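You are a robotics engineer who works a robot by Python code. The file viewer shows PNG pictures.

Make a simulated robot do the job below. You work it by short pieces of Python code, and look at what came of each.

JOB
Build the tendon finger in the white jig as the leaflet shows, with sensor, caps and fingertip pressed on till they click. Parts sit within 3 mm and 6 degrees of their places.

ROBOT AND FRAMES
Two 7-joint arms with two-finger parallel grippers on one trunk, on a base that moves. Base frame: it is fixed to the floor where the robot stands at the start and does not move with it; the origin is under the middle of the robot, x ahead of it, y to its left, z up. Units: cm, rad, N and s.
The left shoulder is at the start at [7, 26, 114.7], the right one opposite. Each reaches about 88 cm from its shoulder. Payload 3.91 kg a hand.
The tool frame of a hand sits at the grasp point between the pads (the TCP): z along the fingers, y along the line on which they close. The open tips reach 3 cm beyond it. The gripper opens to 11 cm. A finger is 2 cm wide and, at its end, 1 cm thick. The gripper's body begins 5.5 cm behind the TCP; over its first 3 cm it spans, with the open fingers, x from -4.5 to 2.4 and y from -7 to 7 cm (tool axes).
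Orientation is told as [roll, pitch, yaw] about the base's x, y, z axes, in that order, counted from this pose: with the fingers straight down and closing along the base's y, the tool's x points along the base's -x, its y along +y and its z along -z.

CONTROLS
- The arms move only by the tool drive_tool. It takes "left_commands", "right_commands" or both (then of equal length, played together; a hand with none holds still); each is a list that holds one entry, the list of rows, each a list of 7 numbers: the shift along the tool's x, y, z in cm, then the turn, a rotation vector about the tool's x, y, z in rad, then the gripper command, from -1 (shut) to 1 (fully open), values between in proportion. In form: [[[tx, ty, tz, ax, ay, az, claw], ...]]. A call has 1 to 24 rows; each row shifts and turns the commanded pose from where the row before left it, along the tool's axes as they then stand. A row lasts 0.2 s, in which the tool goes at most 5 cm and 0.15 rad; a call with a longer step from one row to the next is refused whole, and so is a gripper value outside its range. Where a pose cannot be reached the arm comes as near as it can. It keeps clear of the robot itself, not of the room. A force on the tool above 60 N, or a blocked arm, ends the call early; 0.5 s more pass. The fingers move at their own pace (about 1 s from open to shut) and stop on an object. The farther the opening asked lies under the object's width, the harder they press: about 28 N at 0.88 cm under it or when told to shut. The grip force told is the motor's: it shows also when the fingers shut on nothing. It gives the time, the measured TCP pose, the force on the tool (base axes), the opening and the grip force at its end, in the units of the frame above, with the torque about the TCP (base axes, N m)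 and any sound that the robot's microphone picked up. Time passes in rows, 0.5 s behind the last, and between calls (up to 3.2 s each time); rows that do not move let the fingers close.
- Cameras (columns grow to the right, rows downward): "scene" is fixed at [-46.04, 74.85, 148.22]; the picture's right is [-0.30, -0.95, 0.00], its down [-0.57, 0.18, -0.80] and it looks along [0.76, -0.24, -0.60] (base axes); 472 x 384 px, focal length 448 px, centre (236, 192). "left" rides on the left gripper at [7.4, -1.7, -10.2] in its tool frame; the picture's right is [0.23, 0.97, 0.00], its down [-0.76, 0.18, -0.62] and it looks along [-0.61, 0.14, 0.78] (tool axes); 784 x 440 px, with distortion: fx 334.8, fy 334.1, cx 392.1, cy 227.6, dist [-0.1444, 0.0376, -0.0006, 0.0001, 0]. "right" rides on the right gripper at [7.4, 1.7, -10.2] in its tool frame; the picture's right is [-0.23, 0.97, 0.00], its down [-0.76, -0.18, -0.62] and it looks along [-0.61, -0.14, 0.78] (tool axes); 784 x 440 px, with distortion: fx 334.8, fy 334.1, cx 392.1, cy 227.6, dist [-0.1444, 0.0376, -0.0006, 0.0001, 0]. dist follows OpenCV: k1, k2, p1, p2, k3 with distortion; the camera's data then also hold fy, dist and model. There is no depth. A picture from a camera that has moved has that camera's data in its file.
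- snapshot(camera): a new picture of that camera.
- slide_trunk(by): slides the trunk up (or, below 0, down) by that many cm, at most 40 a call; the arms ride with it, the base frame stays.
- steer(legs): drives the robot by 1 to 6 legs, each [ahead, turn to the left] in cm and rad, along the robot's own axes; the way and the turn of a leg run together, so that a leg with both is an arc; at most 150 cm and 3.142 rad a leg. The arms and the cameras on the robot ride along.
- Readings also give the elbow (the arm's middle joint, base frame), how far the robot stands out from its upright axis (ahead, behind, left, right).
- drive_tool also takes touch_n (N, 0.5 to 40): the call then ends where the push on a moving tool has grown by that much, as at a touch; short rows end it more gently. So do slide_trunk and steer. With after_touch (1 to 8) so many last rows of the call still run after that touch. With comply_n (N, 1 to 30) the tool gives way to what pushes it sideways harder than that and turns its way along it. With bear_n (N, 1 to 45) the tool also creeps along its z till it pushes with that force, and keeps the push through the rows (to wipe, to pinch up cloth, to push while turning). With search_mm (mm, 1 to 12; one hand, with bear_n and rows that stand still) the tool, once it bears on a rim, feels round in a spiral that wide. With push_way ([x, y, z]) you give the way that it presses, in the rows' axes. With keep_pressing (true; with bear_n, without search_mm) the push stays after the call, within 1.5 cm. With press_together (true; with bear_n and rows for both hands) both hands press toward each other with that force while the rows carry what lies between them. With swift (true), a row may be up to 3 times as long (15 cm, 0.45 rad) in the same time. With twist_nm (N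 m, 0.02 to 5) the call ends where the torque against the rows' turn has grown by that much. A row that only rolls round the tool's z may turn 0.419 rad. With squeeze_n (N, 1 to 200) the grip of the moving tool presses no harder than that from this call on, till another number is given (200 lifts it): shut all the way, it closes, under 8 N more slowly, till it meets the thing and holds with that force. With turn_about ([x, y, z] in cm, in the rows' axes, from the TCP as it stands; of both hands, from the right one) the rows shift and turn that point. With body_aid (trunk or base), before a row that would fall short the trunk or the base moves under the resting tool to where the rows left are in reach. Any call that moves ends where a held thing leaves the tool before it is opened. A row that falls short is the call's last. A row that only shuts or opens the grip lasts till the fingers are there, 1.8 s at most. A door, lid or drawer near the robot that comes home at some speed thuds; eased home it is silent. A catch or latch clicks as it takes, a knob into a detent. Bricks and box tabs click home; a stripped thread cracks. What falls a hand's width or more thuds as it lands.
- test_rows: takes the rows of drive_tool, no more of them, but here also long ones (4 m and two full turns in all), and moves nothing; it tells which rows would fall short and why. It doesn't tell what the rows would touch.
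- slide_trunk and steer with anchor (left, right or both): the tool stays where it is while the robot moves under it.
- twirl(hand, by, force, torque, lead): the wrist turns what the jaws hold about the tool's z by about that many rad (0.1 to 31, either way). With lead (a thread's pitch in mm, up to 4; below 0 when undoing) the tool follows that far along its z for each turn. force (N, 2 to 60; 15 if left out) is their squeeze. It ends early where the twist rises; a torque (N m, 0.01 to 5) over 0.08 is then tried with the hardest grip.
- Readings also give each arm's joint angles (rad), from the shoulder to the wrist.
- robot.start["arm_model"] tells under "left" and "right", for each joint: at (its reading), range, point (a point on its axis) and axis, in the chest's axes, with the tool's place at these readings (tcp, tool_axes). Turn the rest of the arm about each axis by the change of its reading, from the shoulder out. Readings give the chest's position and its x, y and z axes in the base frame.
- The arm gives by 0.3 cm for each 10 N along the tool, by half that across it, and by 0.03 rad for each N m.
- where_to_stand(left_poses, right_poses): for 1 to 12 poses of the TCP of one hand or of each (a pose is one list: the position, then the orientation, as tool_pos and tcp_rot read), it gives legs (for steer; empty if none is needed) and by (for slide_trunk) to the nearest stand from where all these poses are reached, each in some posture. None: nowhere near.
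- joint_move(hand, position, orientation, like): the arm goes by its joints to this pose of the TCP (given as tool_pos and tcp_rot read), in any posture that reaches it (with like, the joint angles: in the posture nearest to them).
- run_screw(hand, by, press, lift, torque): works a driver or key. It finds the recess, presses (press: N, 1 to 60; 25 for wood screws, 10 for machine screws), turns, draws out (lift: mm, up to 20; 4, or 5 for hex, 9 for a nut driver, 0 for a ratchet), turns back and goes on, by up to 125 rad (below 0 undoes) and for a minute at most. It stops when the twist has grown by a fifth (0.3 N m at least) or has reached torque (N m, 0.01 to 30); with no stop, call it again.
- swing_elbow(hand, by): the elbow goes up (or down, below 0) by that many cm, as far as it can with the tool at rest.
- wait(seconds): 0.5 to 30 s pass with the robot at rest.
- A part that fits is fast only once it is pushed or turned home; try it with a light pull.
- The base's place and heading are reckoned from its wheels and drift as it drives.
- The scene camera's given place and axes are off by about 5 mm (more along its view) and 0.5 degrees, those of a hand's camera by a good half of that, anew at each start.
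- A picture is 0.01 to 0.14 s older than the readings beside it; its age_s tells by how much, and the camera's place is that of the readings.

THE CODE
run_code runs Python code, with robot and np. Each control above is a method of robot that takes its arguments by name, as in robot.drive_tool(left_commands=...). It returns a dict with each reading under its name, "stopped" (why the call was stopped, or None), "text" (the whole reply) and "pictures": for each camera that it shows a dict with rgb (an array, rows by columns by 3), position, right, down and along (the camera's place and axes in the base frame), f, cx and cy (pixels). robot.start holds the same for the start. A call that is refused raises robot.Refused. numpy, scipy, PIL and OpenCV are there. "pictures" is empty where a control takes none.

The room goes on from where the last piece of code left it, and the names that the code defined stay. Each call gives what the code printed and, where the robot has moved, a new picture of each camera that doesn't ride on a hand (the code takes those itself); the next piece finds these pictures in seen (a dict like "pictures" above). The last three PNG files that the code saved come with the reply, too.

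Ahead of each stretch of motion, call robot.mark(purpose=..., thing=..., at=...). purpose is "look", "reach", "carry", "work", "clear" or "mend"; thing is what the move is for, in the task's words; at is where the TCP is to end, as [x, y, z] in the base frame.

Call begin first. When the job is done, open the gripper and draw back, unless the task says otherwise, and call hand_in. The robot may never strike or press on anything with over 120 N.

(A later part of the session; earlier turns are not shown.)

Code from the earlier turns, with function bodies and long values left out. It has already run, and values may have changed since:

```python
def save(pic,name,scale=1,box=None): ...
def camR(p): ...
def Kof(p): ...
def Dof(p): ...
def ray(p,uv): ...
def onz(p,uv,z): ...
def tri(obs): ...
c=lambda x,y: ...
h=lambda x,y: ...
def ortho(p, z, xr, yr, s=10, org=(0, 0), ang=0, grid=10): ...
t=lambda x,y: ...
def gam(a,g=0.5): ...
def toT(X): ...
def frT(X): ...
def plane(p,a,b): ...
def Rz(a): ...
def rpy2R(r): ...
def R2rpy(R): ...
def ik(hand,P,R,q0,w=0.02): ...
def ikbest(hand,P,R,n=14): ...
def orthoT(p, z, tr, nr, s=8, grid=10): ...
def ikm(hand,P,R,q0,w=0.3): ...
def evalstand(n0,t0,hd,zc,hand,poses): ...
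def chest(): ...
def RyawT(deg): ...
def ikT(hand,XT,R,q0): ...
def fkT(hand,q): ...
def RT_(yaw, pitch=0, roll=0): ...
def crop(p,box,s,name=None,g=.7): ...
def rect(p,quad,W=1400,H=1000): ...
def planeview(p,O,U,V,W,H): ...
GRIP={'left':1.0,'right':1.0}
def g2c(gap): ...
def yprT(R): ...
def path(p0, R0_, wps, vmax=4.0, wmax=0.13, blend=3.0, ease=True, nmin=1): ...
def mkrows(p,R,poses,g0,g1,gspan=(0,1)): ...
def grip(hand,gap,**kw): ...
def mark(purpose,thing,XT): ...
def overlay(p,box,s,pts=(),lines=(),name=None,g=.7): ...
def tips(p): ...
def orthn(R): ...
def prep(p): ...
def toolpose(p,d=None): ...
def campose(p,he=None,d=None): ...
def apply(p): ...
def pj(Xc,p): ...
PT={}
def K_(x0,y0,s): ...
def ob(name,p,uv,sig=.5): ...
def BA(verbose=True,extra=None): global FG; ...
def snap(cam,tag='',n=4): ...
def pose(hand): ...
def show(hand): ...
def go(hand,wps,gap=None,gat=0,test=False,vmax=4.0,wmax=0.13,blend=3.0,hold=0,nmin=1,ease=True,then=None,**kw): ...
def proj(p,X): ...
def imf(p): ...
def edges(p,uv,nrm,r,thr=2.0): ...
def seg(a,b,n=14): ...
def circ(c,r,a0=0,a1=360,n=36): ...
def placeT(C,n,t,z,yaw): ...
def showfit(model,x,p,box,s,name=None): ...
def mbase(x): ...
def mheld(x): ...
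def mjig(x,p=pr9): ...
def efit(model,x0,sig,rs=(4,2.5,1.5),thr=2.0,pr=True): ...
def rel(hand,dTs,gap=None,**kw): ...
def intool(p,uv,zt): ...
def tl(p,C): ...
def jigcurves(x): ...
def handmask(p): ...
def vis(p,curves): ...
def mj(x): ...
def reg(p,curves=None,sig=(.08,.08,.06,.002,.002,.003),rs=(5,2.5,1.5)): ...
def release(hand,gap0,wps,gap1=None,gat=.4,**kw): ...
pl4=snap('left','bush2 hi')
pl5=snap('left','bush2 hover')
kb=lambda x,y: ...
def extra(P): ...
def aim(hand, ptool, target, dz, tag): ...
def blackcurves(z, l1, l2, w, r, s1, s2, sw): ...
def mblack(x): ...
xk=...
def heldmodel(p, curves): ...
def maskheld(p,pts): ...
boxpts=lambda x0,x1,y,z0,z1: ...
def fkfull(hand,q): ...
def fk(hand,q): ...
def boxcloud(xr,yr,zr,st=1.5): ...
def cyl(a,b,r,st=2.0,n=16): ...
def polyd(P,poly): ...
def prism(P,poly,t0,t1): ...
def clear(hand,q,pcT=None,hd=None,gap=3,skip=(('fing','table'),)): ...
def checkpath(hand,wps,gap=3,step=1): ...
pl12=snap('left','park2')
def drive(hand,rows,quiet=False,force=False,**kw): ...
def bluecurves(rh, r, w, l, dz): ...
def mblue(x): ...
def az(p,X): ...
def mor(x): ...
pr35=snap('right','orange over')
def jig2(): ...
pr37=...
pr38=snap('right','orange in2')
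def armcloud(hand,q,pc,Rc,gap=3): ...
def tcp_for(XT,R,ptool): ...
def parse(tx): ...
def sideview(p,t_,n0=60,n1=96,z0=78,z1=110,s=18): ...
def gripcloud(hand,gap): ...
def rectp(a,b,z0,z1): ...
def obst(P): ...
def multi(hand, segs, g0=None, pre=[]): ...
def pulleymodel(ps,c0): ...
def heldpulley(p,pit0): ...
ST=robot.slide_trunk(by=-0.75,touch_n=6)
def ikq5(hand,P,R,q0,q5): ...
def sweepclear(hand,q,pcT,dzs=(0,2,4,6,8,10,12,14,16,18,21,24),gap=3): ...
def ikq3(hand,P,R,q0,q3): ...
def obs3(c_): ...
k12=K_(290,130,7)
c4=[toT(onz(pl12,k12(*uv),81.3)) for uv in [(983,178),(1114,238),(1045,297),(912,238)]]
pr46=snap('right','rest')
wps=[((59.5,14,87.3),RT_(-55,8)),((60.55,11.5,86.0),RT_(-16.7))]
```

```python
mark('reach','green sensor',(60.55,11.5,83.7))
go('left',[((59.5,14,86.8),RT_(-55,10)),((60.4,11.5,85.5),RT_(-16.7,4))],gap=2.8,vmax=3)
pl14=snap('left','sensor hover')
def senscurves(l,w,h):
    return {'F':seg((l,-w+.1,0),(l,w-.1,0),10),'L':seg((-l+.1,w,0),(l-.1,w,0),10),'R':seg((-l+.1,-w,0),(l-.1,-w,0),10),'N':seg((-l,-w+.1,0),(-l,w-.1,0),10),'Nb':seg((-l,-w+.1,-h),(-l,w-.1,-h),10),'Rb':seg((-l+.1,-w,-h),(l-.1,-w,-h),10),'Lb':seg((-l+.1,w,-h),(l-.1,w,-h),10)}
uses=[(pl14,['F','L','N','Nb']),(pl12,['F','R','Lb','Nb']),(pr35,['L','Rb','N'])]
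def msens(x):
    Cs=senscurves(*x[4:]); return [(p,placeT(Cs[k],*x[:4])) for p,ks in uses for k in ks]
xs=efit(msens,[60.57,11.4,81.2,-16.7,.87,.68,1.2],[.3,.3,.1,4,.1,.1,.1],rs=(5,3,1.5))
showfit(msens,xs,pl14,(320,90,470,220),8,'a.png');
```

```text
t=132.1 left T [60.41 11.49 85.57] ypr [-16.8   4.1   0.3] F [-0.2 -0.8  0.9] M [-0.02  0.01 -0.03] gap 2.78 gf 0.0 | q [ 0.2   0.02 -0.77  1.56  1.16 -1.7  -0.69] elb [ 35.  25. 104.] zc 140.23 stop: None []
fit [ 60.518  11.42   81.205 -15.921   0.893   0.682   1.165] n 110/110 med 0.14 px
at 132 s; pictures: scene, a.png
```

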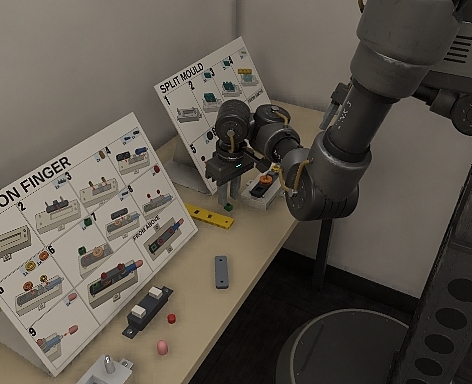

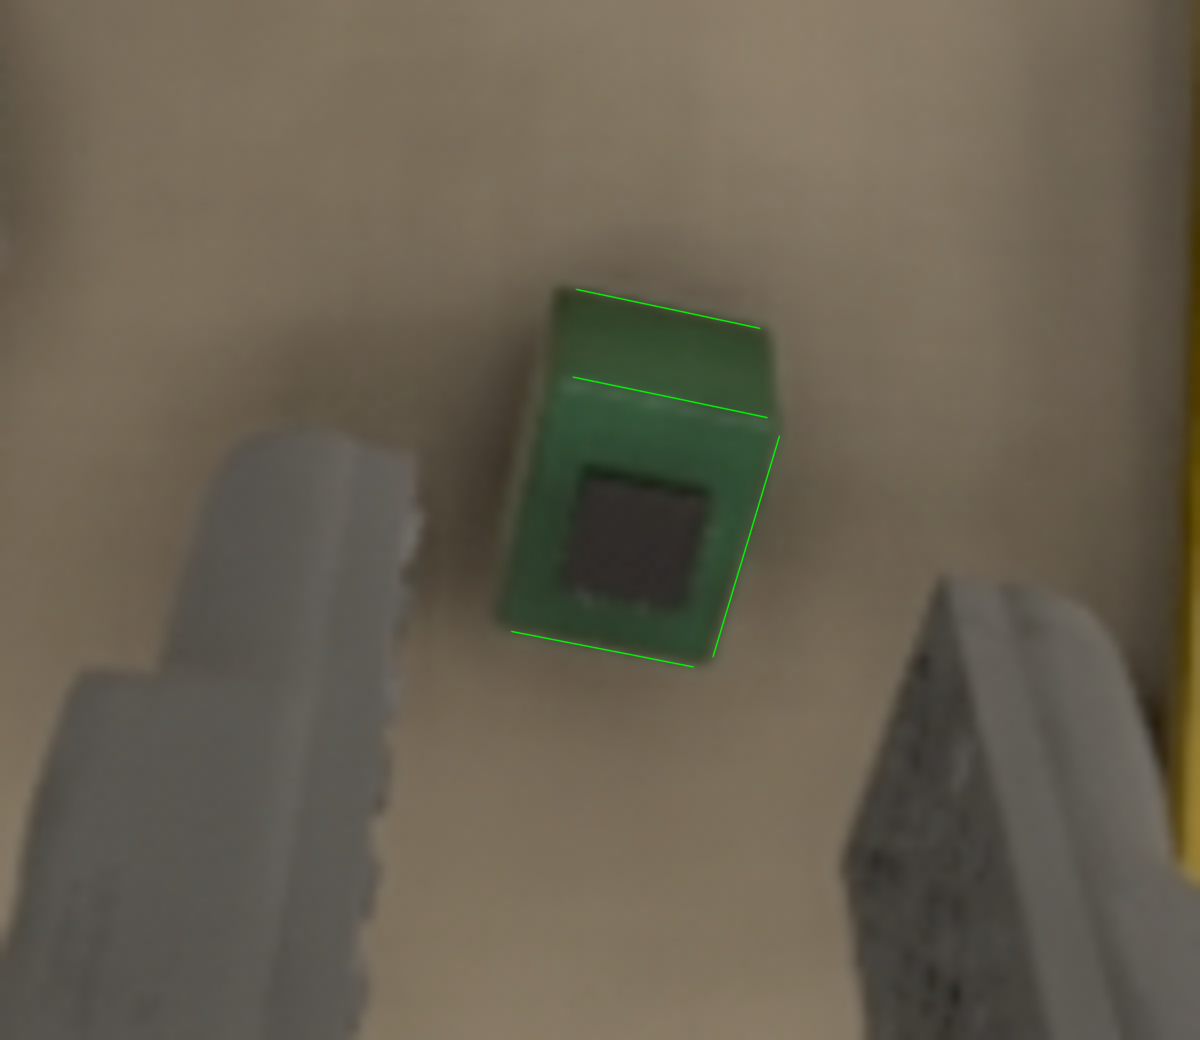

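```python
go('left',[((60.52,11.42,84.7),RT_(-16,1)),((60.52,11.42,83.68),RT_(-16))],vmax=.8,blend=.4)
pl15=snap('left','sensor pre')
dz=pl15['tp'][2]-83.66
drive('left',([[0,0,float(dz),0,0,0,GRIP['left']]] if abs(dz)>.09 else [])+[[0,0,0,0,0,0,-1]])
pl16=snap('left','sensor held'); save(np.hstack([crop(pl15,(330,110,460,220),6),crop(pl16,(330,110,460,220),6)]),'a.png')
wps=[((60.3,11.3,86.2),RT_(-36,2)),((57.5,8,88.4),RT_(-72)),((55.65,4.38,88.2),RT_(-90.2))]
go('left',wps,test=True,vmax=2.5,blend=1.5)
if 1.15<ST['left_finger_gap']<1.5:
    mark('carry','green sensor',(55.65,4.38,86.5))
    go('left',wps,vmax=2.5,blend=1.5)
    pl17=snap('left','sensor over'); reg(pl17); crop(pl17,(250,0,530,280),5,'b.png')
```

```text
t=133.3 left T [60.49 11.45 83.68] ypr [-15.9  -0.   -0.3] F [ 0.  -1.  -0.1] M [-0.02 -0.02 -0.01] gap 2.78 gf 0.1 | q [ 0.2  -0.04 -0.68  1.44  1.12 -1.68 -0.73] elb [ 35.  23. 103.] zc 140.23 stop: None []
t=134.1 left T [60.46 11.43 83.66] ypr [-15.9  -0.   -0.3] F [ 0.4 -0.1  0. ] M [0. 0. 0.] gap 1.3 gf 28.2 | q [ 0.2  -0.04 -0.68  1.44  1.12 -1.68 -0.72] elb [ 35.  23. 103.] zc 140.22 stop: None []
11 every row is in reach
t=136.8 left T [55.71  4.4  88.11] ypr [-90.4  -0.2  -0.2] F [ 0.4 -0.4 -0.3] M [-0.01  0.02 -0.01] gap 1.3 gf 27.9 | q [ 0.18  0.03 -0.92  1.69  0.67 -1.84 -1.33] elb [ 34.  25. 103.] zc 140.21 stop: None []
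fit [-0.029 -0.055  0.007  0.     0.     0.   ] n 82/84 med 0.12 px
reg sensor over [55.656  4.382 88.122] [-90.367  -0.229  -0.154]
at 137 s; pictures: scene, a.png, b.png
```

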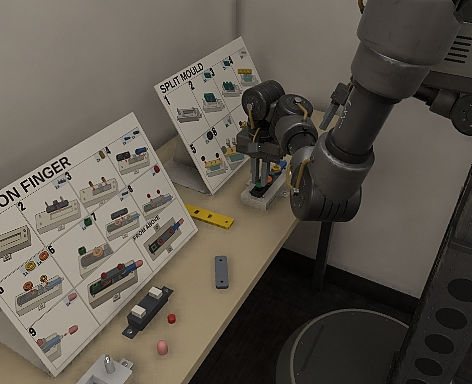

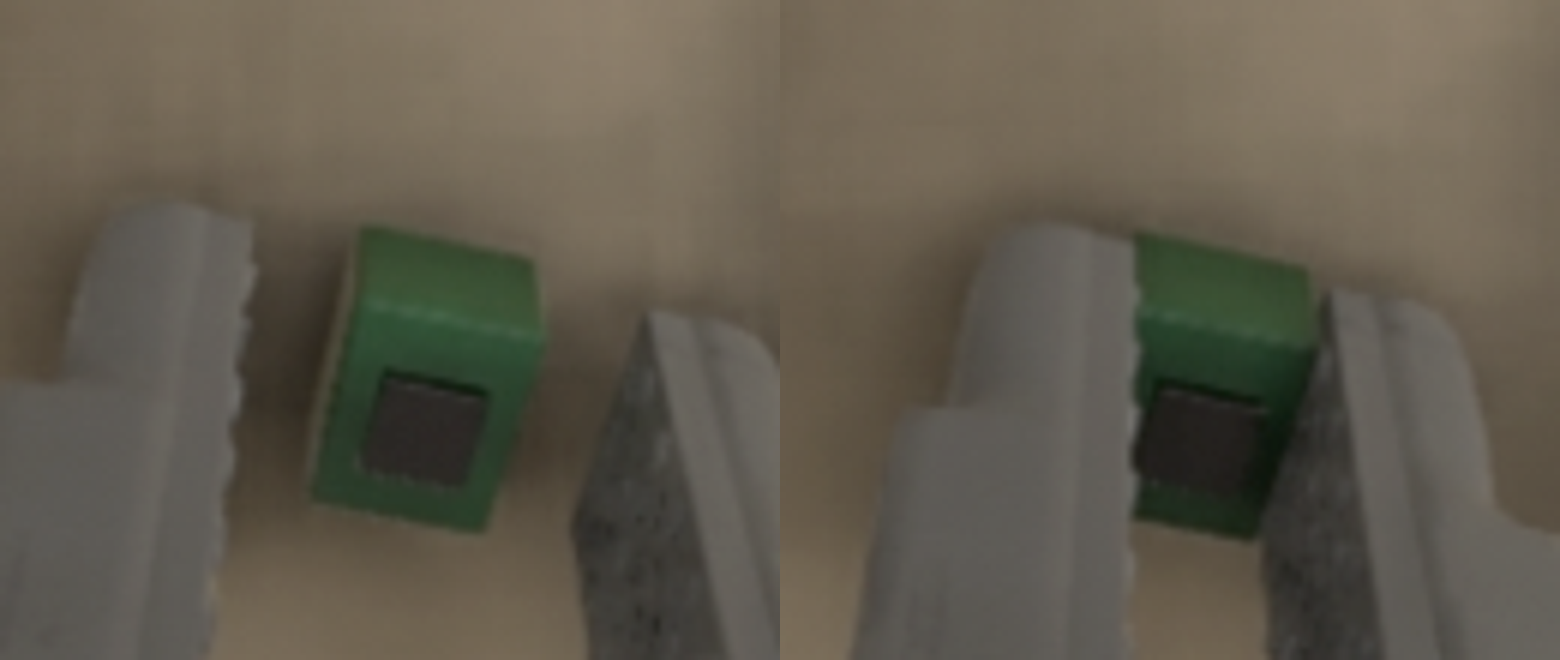

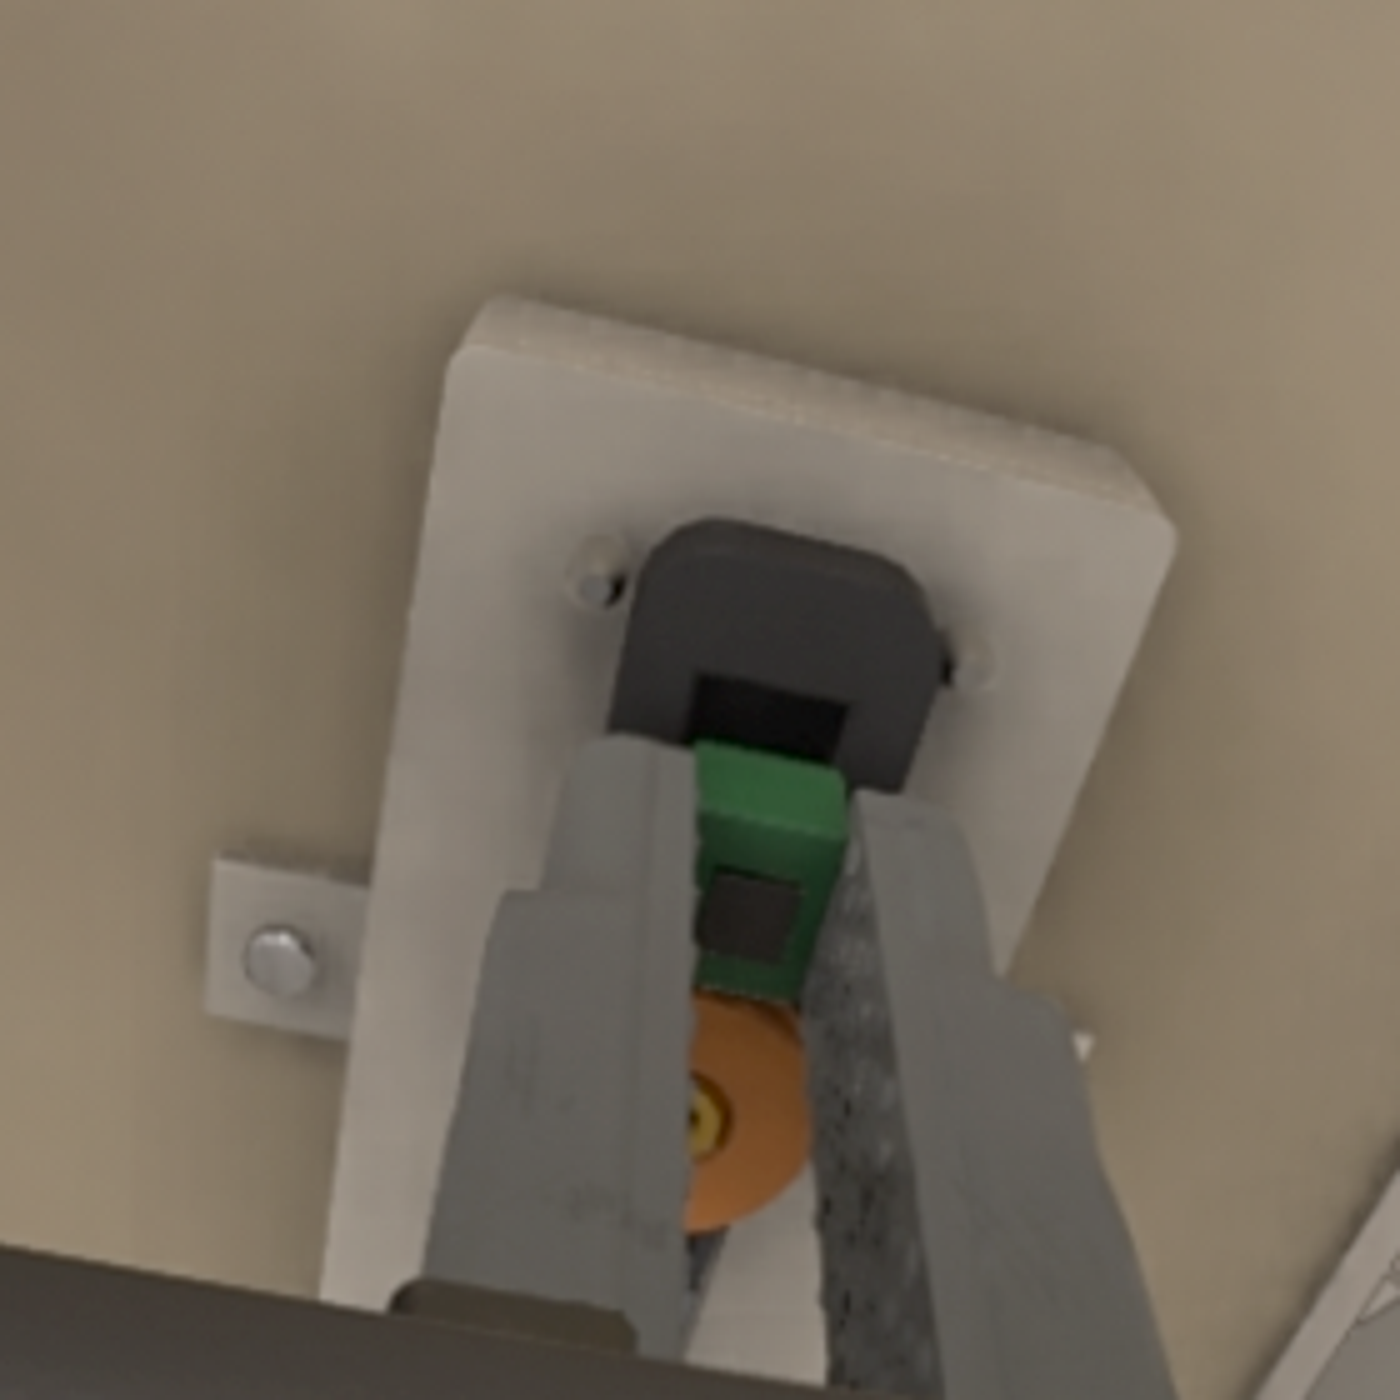

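```python
Cs=senscurves(.9,.7,1.2); zt=pl16['tp'][2]-81.2
ms=heldmodel(pl17,[Cs['F'][3:],Cs['N'],Cs['Nb'],Cs['L']]); xh=efit(ms,[0,0,zt,0,0,0],[.3,.04,.03,.3,1,.3],thr=1)
Ck=blackcurves(0,*xk[4:]); w=xk[6]
def msock(x,p=pl17):
    out=[(p,placeT(C,*x)) for C in [Ck['b'],seg((-5,w,0),(-3.9,w,0),8),seg((-5,-w,0),(-4,-w,0),8)]]
    return out
xso=efit(msock,[55.64,.64,83.4,-90.5],[.03,.1,.03,2],thr=1)
for p in [pr37,pr38]: efit(lambda x:[(p,placeT(Ck[k_],*x)) for k_ in 'abcd'],[55.64,.64,83.4,-90.5],[.03,.1,.03,2],thr=1)
SK=placeT([(-3.742,0,0)],*xso)[0]; sb=[xh[0],xh[1],xh[2]+1.2]; print('socket',toT(SK),'to go',toT(SK)-toT(tl(pl17,sb)))
overlay(pl17,(350,90,460,220),9,lines=[C for p,C in ms(xh)+msock(xso)],name='a.png');
```

```text
fit [-0.153 -0.006  2.454  0.025  2.145  0.004] n 36/37 med 0.35 px
fit [ 55.64    0.754  83.4   -90.392] n 24/24 med 0.15 px
fit [ 55.64    0.577  83.399 -89.957] n 29/32 med 0.40 px
fit [ 55.641   0.597  83.403 -90.1  ] n 32/32 med 0.30 px
socket [55.666  4.496 83.4  ] to go [ 0.027  0.252 -1.068]
at 137 s; pictures: a.png
```

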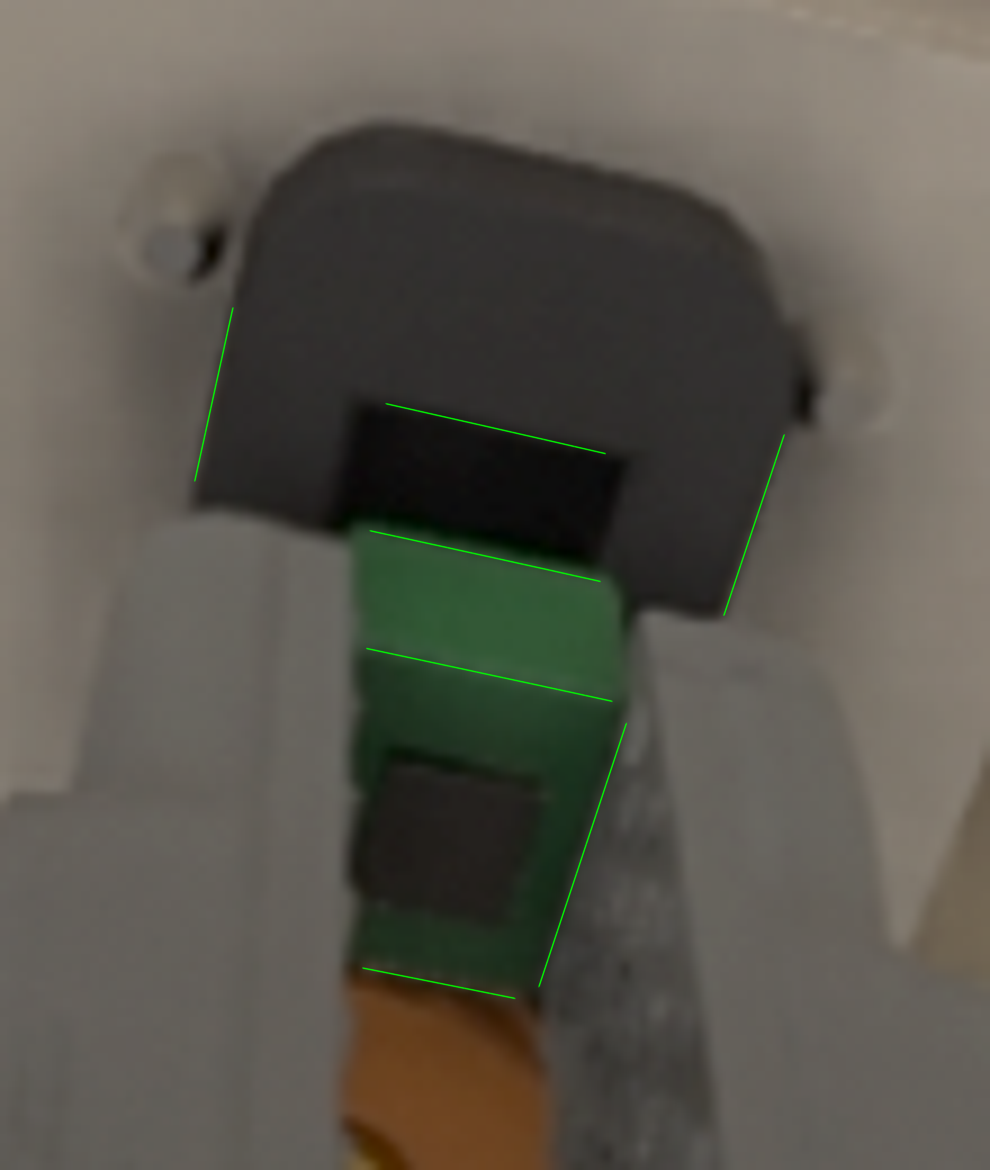

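```python
sb=[-.125,0,3.655]
rel('left',[(.02,.16,-.4),(0,.03,-.45)])
pl18=snap('left','sensor low'); reg(pl18)
xso=efit(lambda x:msock(x,pl18),[55.64,.7,83.4,-90.4],[.03,.1,.03,2],thr=1,rs=(2.5,1.5))
SK=placeT([(-4.666+.955,0,0)],*xso)[0]; e=toT(SK)-toT(tl(pl18,sb)); print('socket',toT(SK),'to go',e)
overlay(pl18,(350,90,460,250),8,lines=[C for p,C in msock(xso,pl18)]+[circ(PT['P1']-[0,0,1.52],1.6)],name='a.png');
```

```text
t=137.7 left T [55.69  4.56 87.26] ypr [-90.2  -0.1  -0.1] F [ 0.4 -0.5 -0.5] M [-0.    0.03 -0.02] gap 1.3 gf 28.1 | q [ 0.17  0.02 -0.9   1.67  0.67 -1.81 -1.35] elb [ 34.  24. 103.] zc 140.21 stop: None []
fit [-0.003 -0.004  0.029  0.001 -0.    -0.   ] n 76/79 med 0.09 px
reg sensor low [55.688  4.556 87.289] [-90.268  -0.132  -0.109]
fit [ 55.638   0.609  83.405 -90.325] n 18/24 med 0.13 px
socket [55.659  4.32  83.405] to go [-0.022 -0.119 -0.229]
at 138 s; pictures: scene, a.png
```

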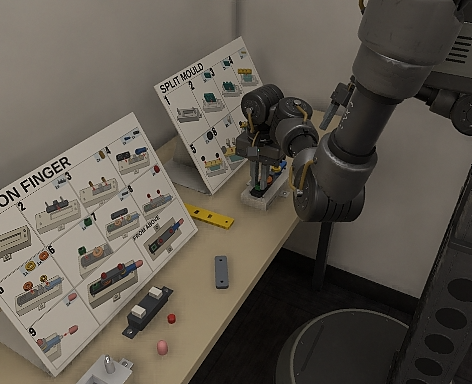

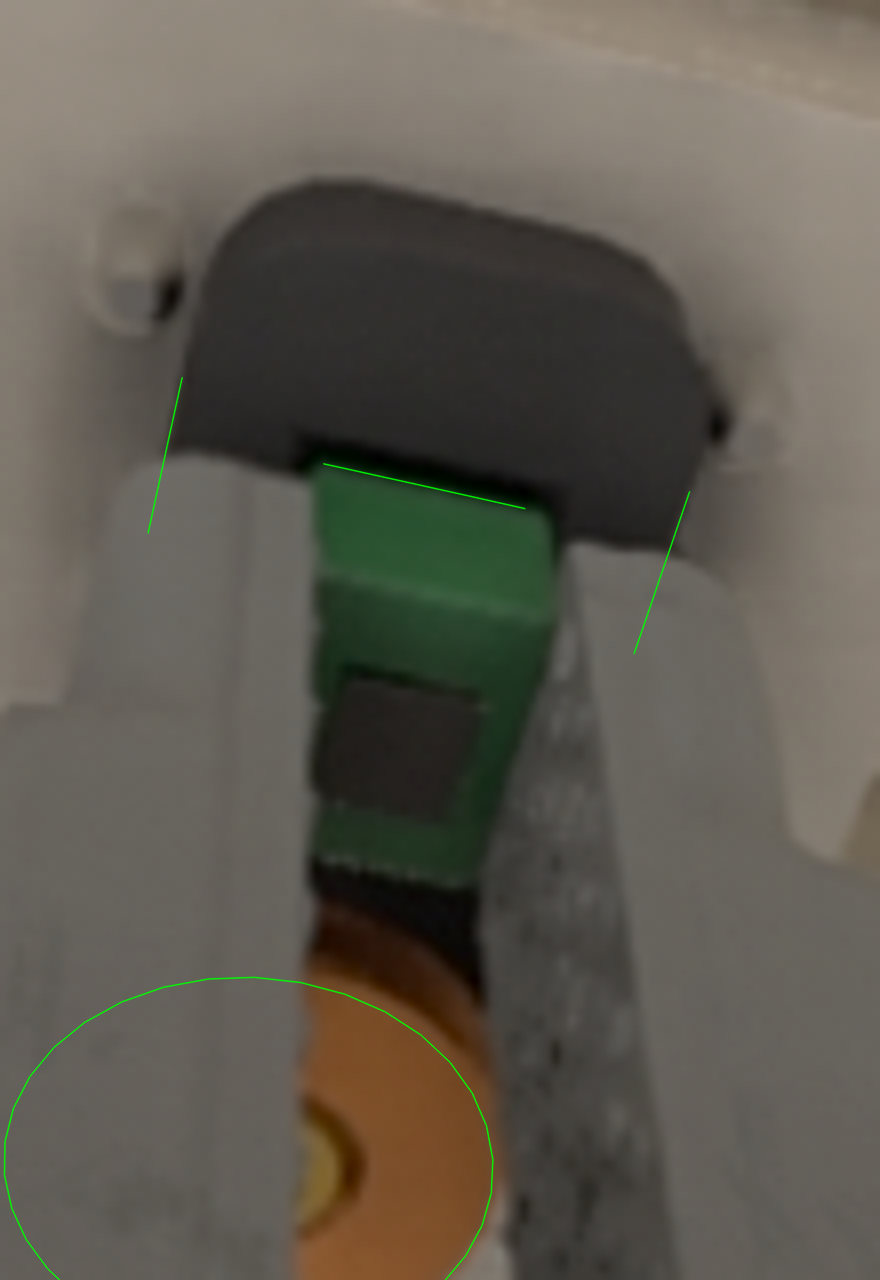

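```python
mark('work','green sensor',(55.68,4.55,86.45))
drive('left',[[0,0,0,0,0,0,-1]]*3,bear_n=22)
print(ST['text'])
pl19=snap('left','sensor in'); reg(pl19); print(toT(tl(pl19,sb)))
ms=heldmodel(pl19,[Cs['F'][3:],Cs['N'],Cs['L']]); xh2=efit(ms,[-.15,0,zt,0,0,0],[.05,.04,.3,.3,1,.3],thr=1)
crop(pl19,(250,0,530,280),4,'a.png'); crop(snap('right','rest'),(340,130,540,270),6,'b.png');
```

```text
t=138.7 left T [55.76  4.58 86.37] ypr [-90.3  -0.   -0. ] F [ 0.   1.8 20.8] M [0.03 0.09 0.02] gap 1.3 gf 27.9 | q [ 0.15  0.01 -0.87  1.63  0.66 -1.77 -1.37] elb [ 33.  24. 103.] zc 140.3 stop: None []
time: 138.7
left_tool_pos: [37.3, 41.76, 86.39]
left_tcp_rot: [-0.001, 0.001, -0.818]
left_force: [-1.2, 1.3, 20.8]
left_mean force: [-0.74, 0.66, 7.58]
left_torque: [-0.04, 0.09, 0.02]
left_finger_gap: 1.3
left_gripper_force: 27.9
left_joint angles: [0.154, 0.007, -0.866, 1.632, 0.661, -1.77, -1.368]
left_elbow: [7.46, 40.05, 103.27]
right_tool_pos: [46.34, 16.36, 92.1]
right_tcp_rot: [-0.011, -0.489, 1.724]
right_force: [0.0, -0.1, -0.8]
right_mean force: [0.11, 0.19, 0.01]
right_torque: [-0.03, 0.0, -0.04]
right_finger_gap: 7.95
right_gripper_force: 0.0
right_joint angles: [-0.37, -0.159, -0.099, 2.281, 1.311, -1.782, -2.227]
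right_elbow: [24.39, -4.18, 104.47]
left joints allow a turn about the tool's z of: [2.443, -0.873]
trunk travel left (down, up): [-91.3, 2.7]
robot x, y, heading: [12.92, 12.64, 0.76]
stands out: [43.0, 28.4, 33.0, 33.0]
chest position: [13.18, 12.69, 140.3]
chest axes: [[0.7256, 0.6881, 0.0017], [-0.6881, 0.7256, -0.0001], [-0.0014, -0.0011, 1.0]]
fit [-0.01  -0.045 -0.018  0.001 -0.     0.001] n 74/75 med 0.15 px
reg sensor in [55.72   4.557 86.355] [-90.233  -0.066   0.033]
[55.721  4.436 82.7  ]
fit [-0.104 -0.009  2.449 -0.063 -1.317  0.017] n 26/27 med 0.34 px
at 139 s; pictures: scene, a.png, b.png
```

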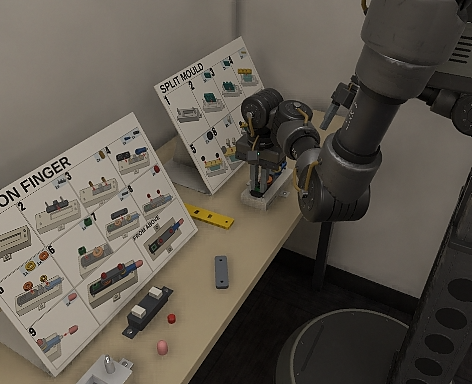

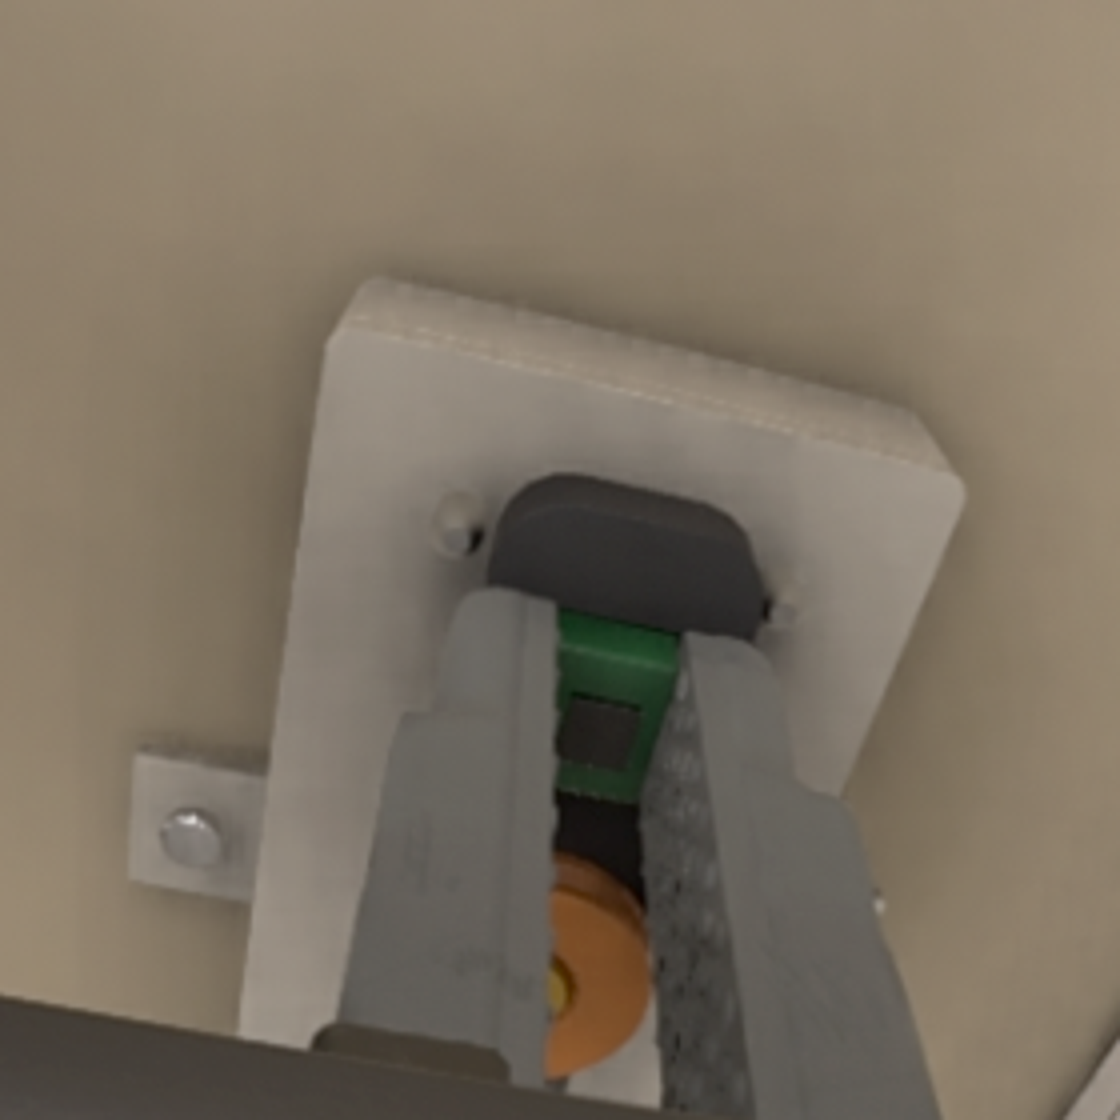

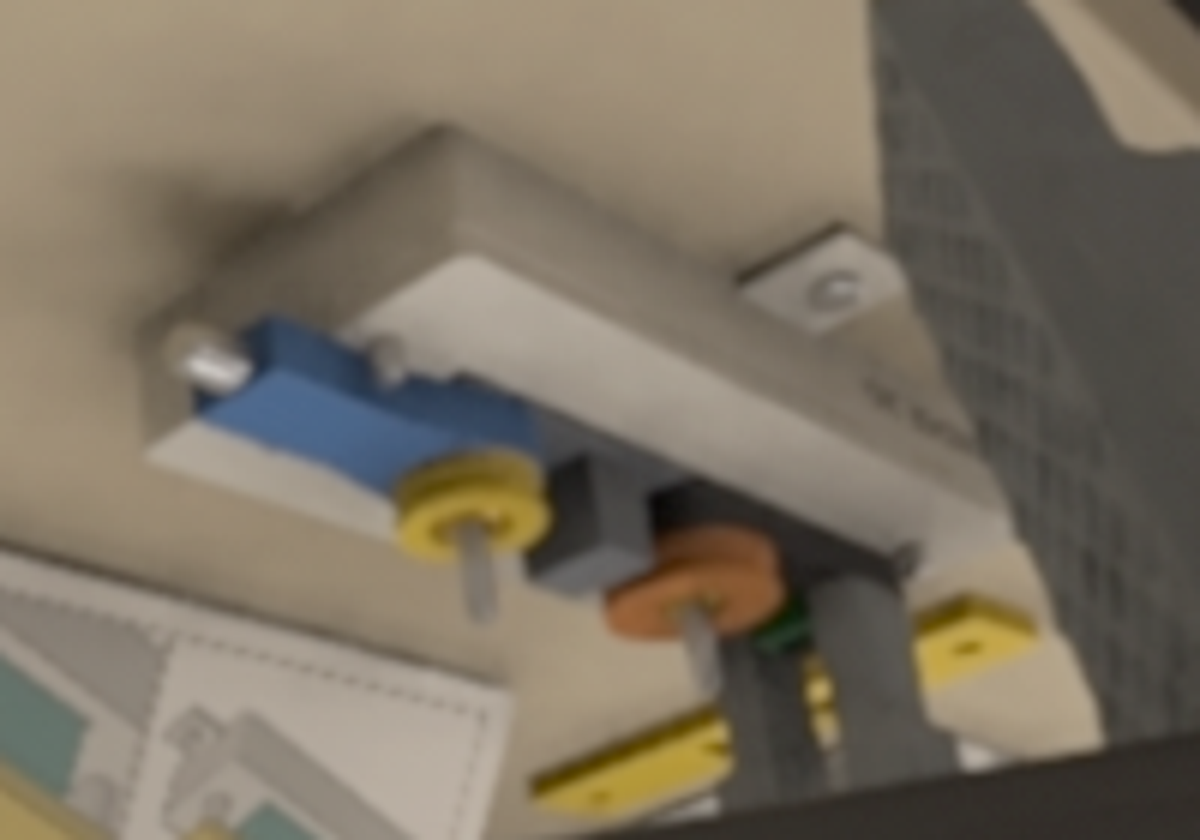

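```python
g=g2c(1.9)
drive('left',[[0,0,0,0,0,0,g],[0,0,-.6,0,0,0,g],[-.1,0,-.6,0,0,0,g]])
pl20=snap('left','sensor free'); reg(pl20); crop(pl20,(300,50,500,250),6,'a.png');
```

```text
t=140.1 left T [55.68  4.48 86.76] ypr [-90.3  -0.   -0. ] F [-0.3 -0.9  0. ] M [ 0.01  0.06 -0.02] gap 1.87 gf 0.0 | q [ 0.16  0.02 -0.88  1.65  0.66 -1.79 -1.35] elb [ 33.  25. 103.] zc 140.25 stop: None ['heard: snap']
fit [-0.011 -0.011  0.015  0.    -0.     0.001] n 73/78 med 0.12 px
reg sensor free [55.661  4.483 86.777] [-90.192  -0.046   0.029]
at 140 s; pictures: scene, a.png
```

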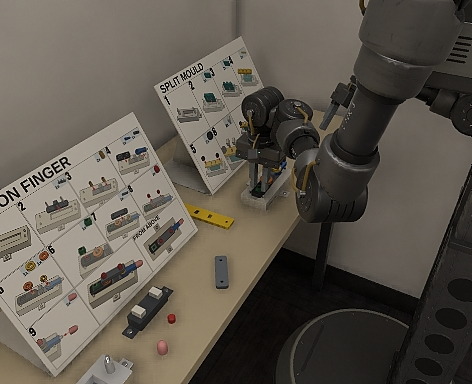

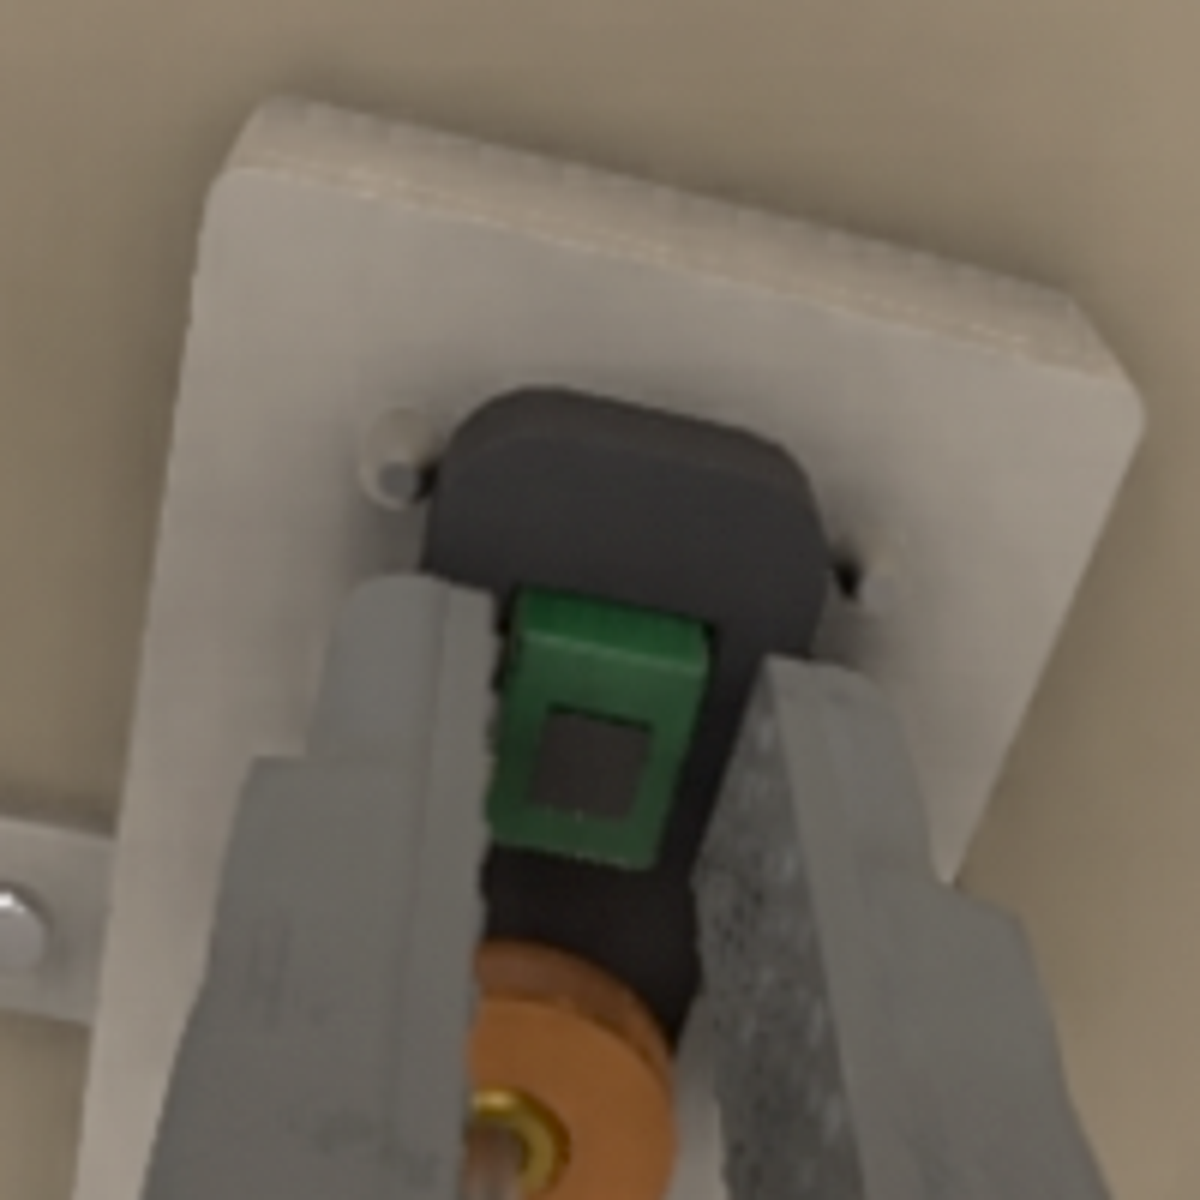

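```python
def msen2(x,p=pl20):
    return [(p,placeT(C,*x[:4])) for C in [Cs['F'][1:],Cs['N'],Cs['L']]]+[(p,placeT(seg((-.93,-.6,83.4-x[2]),(-.93,.6,83.4-x[2])),*x[:4]))]
efit(msen2,[55.68,4.42,83.95,-90.3],[.2,.2,.3,2],thr=1,rs=(3,1.5))
def platecurves(l,w,r,d):
    return {'L':seg((-l+.8,w,0),(l-.8,w,0),20),'R':seg((-l+.8,-w,0),(l-.8,-w,0),20),'F':seg((l,-.6,0),(l,.6,0),8),'N':seg((-l,-.6,0),(-l,.6,0),8),'H1':circ((-d,0,-.05),r,n=20),'H2':circ((d,0,-.05),r,n=20)}
a,b=toT(PT['th1']),toT(PT['th2']); print(a,b,np.linalg.norm(a-b),np.degrees(np.arctan2(*(b-a)[1::-1])))
def mplate(x):
    Cp=platecurves(*x[4:]); return [(pl4,placeT(C,*x[:4])) for C in [Cp['H1'],Cp['H2'],Cp['F'],Cp['R'][:7]]]+[(pl5,placeT(C,*x[:4])) for C in [Cp['H1'],Cp['R'][:17]]]
xp=efit(mplate,[*((a+b)/2),-57.7,4.3,1.3,.32,3.0],[.3,.3,.2,2,.05,.05,.05,.02],thr=1)
```

```text
fit [ 55.579   4.446  83.97  -89.252] n 41/43 med 0.17 px
[49.842 32.925 80.582] [53.057 27.853 80.678] 6.006286153912502 -57.628389066061224
fit [ 51.478  30.342  80.612 -57.683   4.354   1.31    0.261   3.025] n 92/92 med 0.11 px
at 140 s; pictures: none, as the robot has not moved
```

```python
wps=[((55.66,4.6,88.6),None),((51.47,30.35,86),RT_(-57.7))]
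mark('reach','grey top plate',(51.47,30.35,83.15))
go('left',wps,gap=4.0,gat=.15,vmax=3.5,blend=1)
pl21=snap('left','plate hover')
def mplate2(x,p=pl21):
    Cp=platecurves(4.33,1.31,.28,3.0); return [(p,placeT(C,*x[:4])) for C in [Cp['H1'],Cp['H2'],Cp['F'],Cp['L']]]
xp2=efit(mplate2,xp[:4],[.3,.3,.02,2],thr=1)
showfit(mplate2,xp2,pl21,(300,20,500,250),6,'a.png');
```

```text
t=142.6 left T [51.42 30.54 85.99] ypr [-57.8   0.2  -0.1] F [-0.1 -0.1 -0.3] M [ 0.03 -0.01 -0.03] gap 3.98 gf 0.0 | q [-0.15  0.23 -0.28  1.92  0.92 -1.79 -1.6 ] elb [ 23.  34. 103.] zc 140.29 stop: None []
fit [ 51.456  30.398  80.627 -57.393] n 63/68 med 0.30 px
at 143 s; pictures: scene, a.png
```

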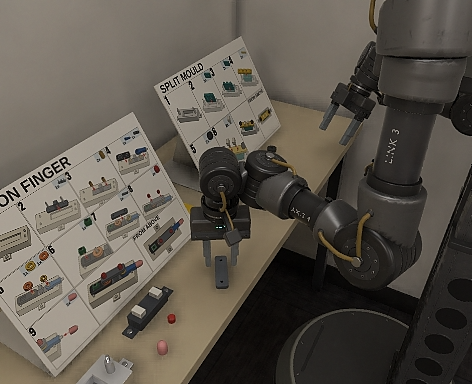

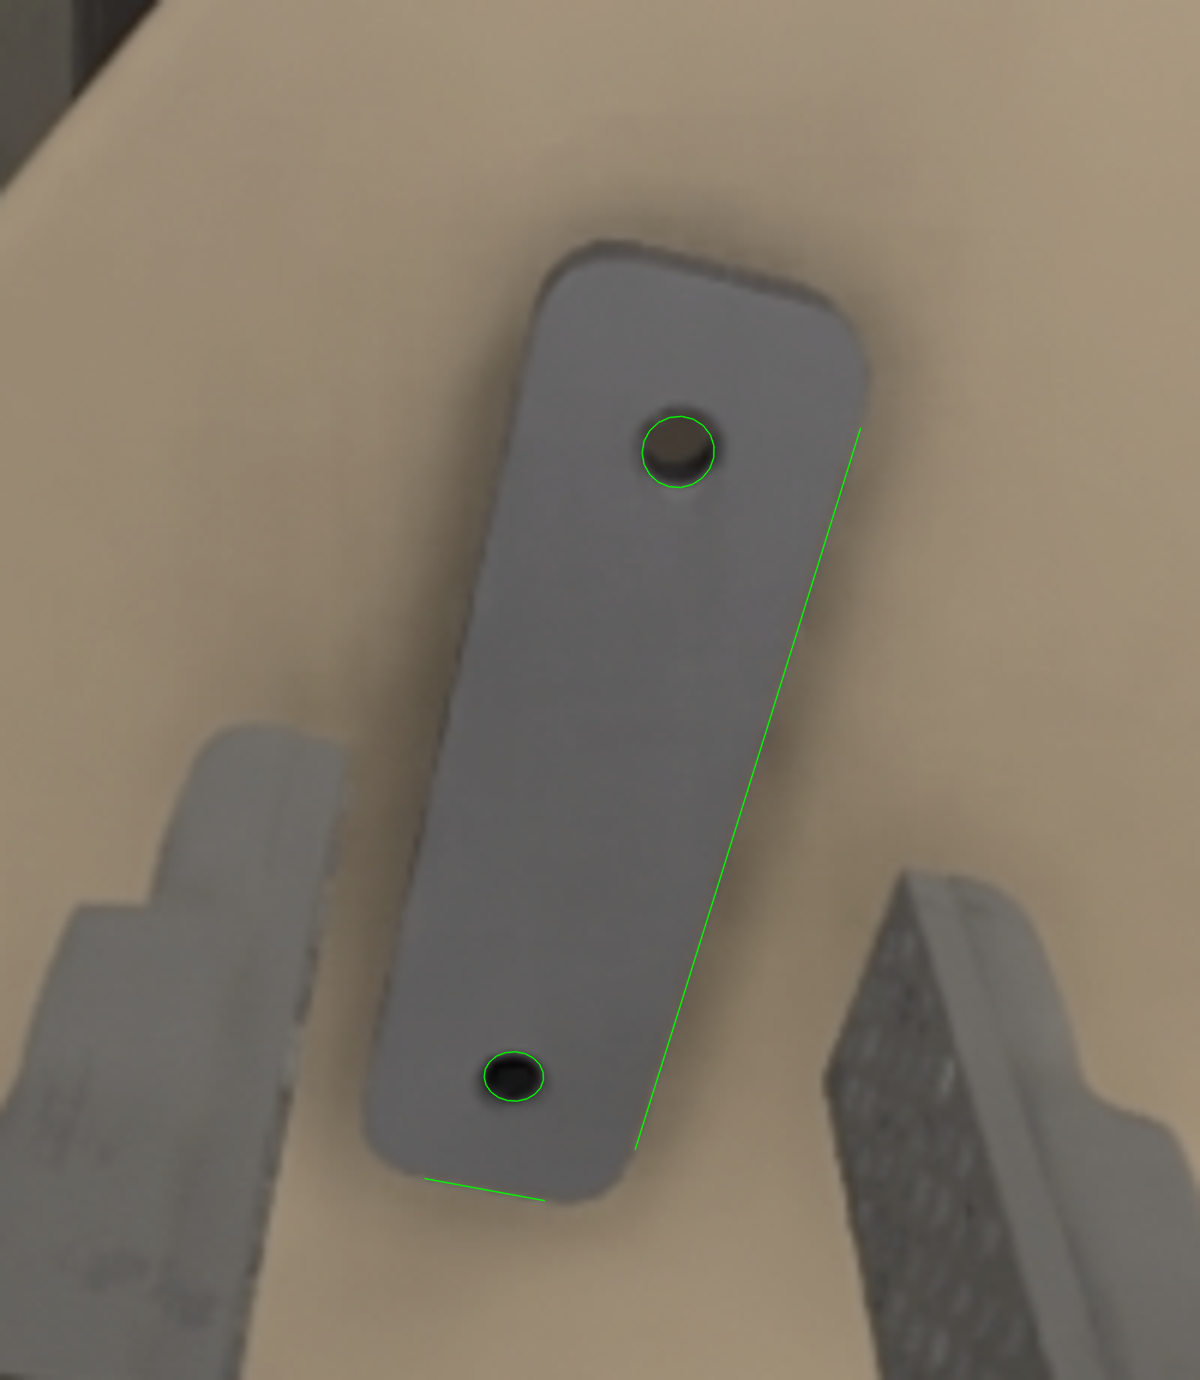

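```python
import inspect
show('left'); show('right')
p=snap('left','pl22')
crop(p,(250,150,560,400),3,'a.png',1.0)
```

```text
t=142.6 left T [51.42 30.54 85.99] ypr [-57.8   0.2  -0.1] F [-0.1 -0.1 -0.3] M [ 0.03 -0.01 -0.03] gap 3.98 gf 0.0 | q [-0.15  0.23 -0.28  1.92  0.92 -1.79 -1.6 ] elb [ 23.  34. 103.] zc 140.29 stop: None []
t=142.6 right T [ 44.9  -20.01  92.04] ypr [55.3 28.  -0.6] F [-0.1 -0.1 -0.5] M [-0.01  0.02  0.02] gap 7.95 gf 0.1 | q [-0.37 -0.16 -0.1   2.28  1.31 -1.78 -2.22] elb [ 15. -20. 104.] zc 140.29 stop: None []
at 143 s; pictures: a.png
```

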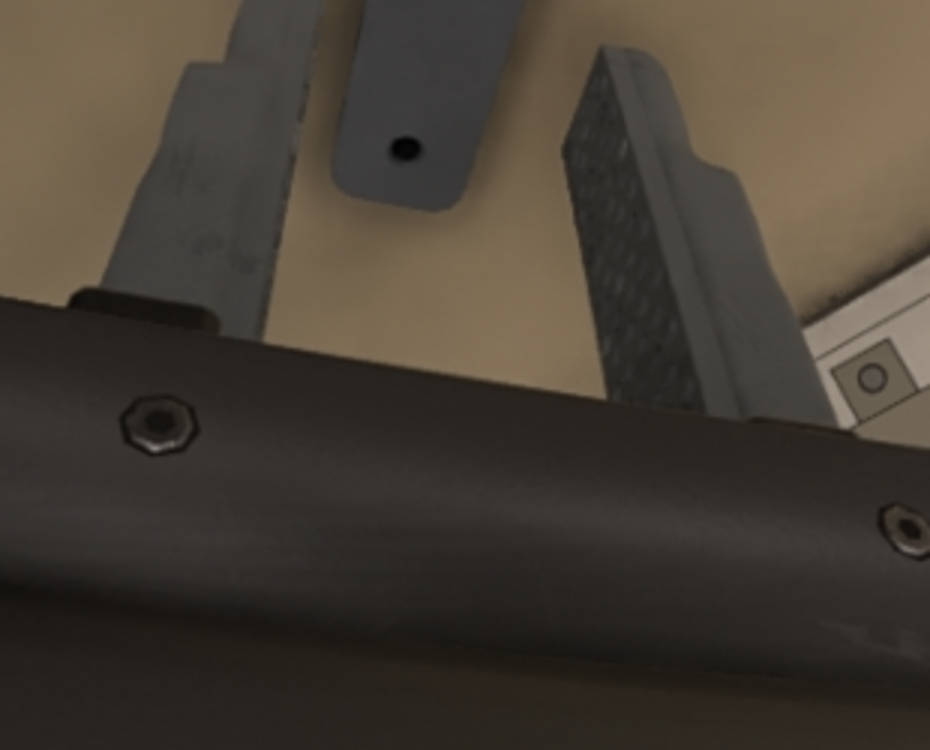

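```python
crop(p,(0,0,784,440),2,'a.png',0.8)
pr=snap('right','pr50'); crop(pr,(340,130,540,270),6,'b.png',0.8)
ps=snap('scene','sc'); crop(ps,(0,0,472,384),3,'c.png',0.9)
print(toT(p['tp']),yprT(p['tR']))
go('left',[((51.46,30.39,89),None),((55.61,-2.35,90.2),RT_(-90.3)),((55.61,-2.35,87.3),None)],test=True)
checkpath('left',[((51.46,30.39,89),None),((55.61,-2.35,90.2),RT_(-90.3)),((55.61,-2.35,87.3),None)],step=2)
```

```text
[51.421 30.543 85.994] [-57.821   0.245  -0.099]
11 every row is in reach
[51.4 30.4 87.8] [-58.   0.  -0.] e0.0 [-0.14  0.28 -0.32  1.97  0.9  -1.85 -1.53] [(9.3, 'fing', 'foot1'), (9.4, 'fing', 'leaf1')]
[52.3 23.7 89.2] [-64.   0.  -0.] e0.0 [-0.06  0.3  -0.54  2.01  0.79 -1.89 -1.31] [(9.3, 'fing', 'foot1'), (9.4, 'fing', 'leaf1')]
[53.3 16.  89.5] [-72.   0.  -0.] e0.0 [ 0.04  0.24 -0.74  1.96  0.7  -1.9  -1.18] [(10.1, 'fing', 'foot1'), (10.1, 'fing', 'leaf1')]
[54.3  8.3 89.8] [-80.   0.  -0.] e0.0 [ 0.14  0.13 -0.88  1.85  0.63 -1.9  -1.12] [(11.1, 'fing', 'foot2'), (11.1, 'fing', 'leaf2')]
[55.2  0.5 90.1] [-87.   0.  -0.] e0.0 [ 0.22 -0.02 -0.96  1.69  0.57 -1.88 -1.13] [(10.5, 'fing', 'leaf2'), (10.6, 'fing', 'foot2')]
[55.6 -2.4 87.3] [-90.  -0.   0.] e0.0 [ 0.2  -0.11 -0.93  1.53  0.54 -1.76 -1.18] [(8.7, 'fing', 'foot2'), (8.8, 'fing', 'leaf2')]
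at 143 s; pictures: scene, a.png, b.png, c.png
```

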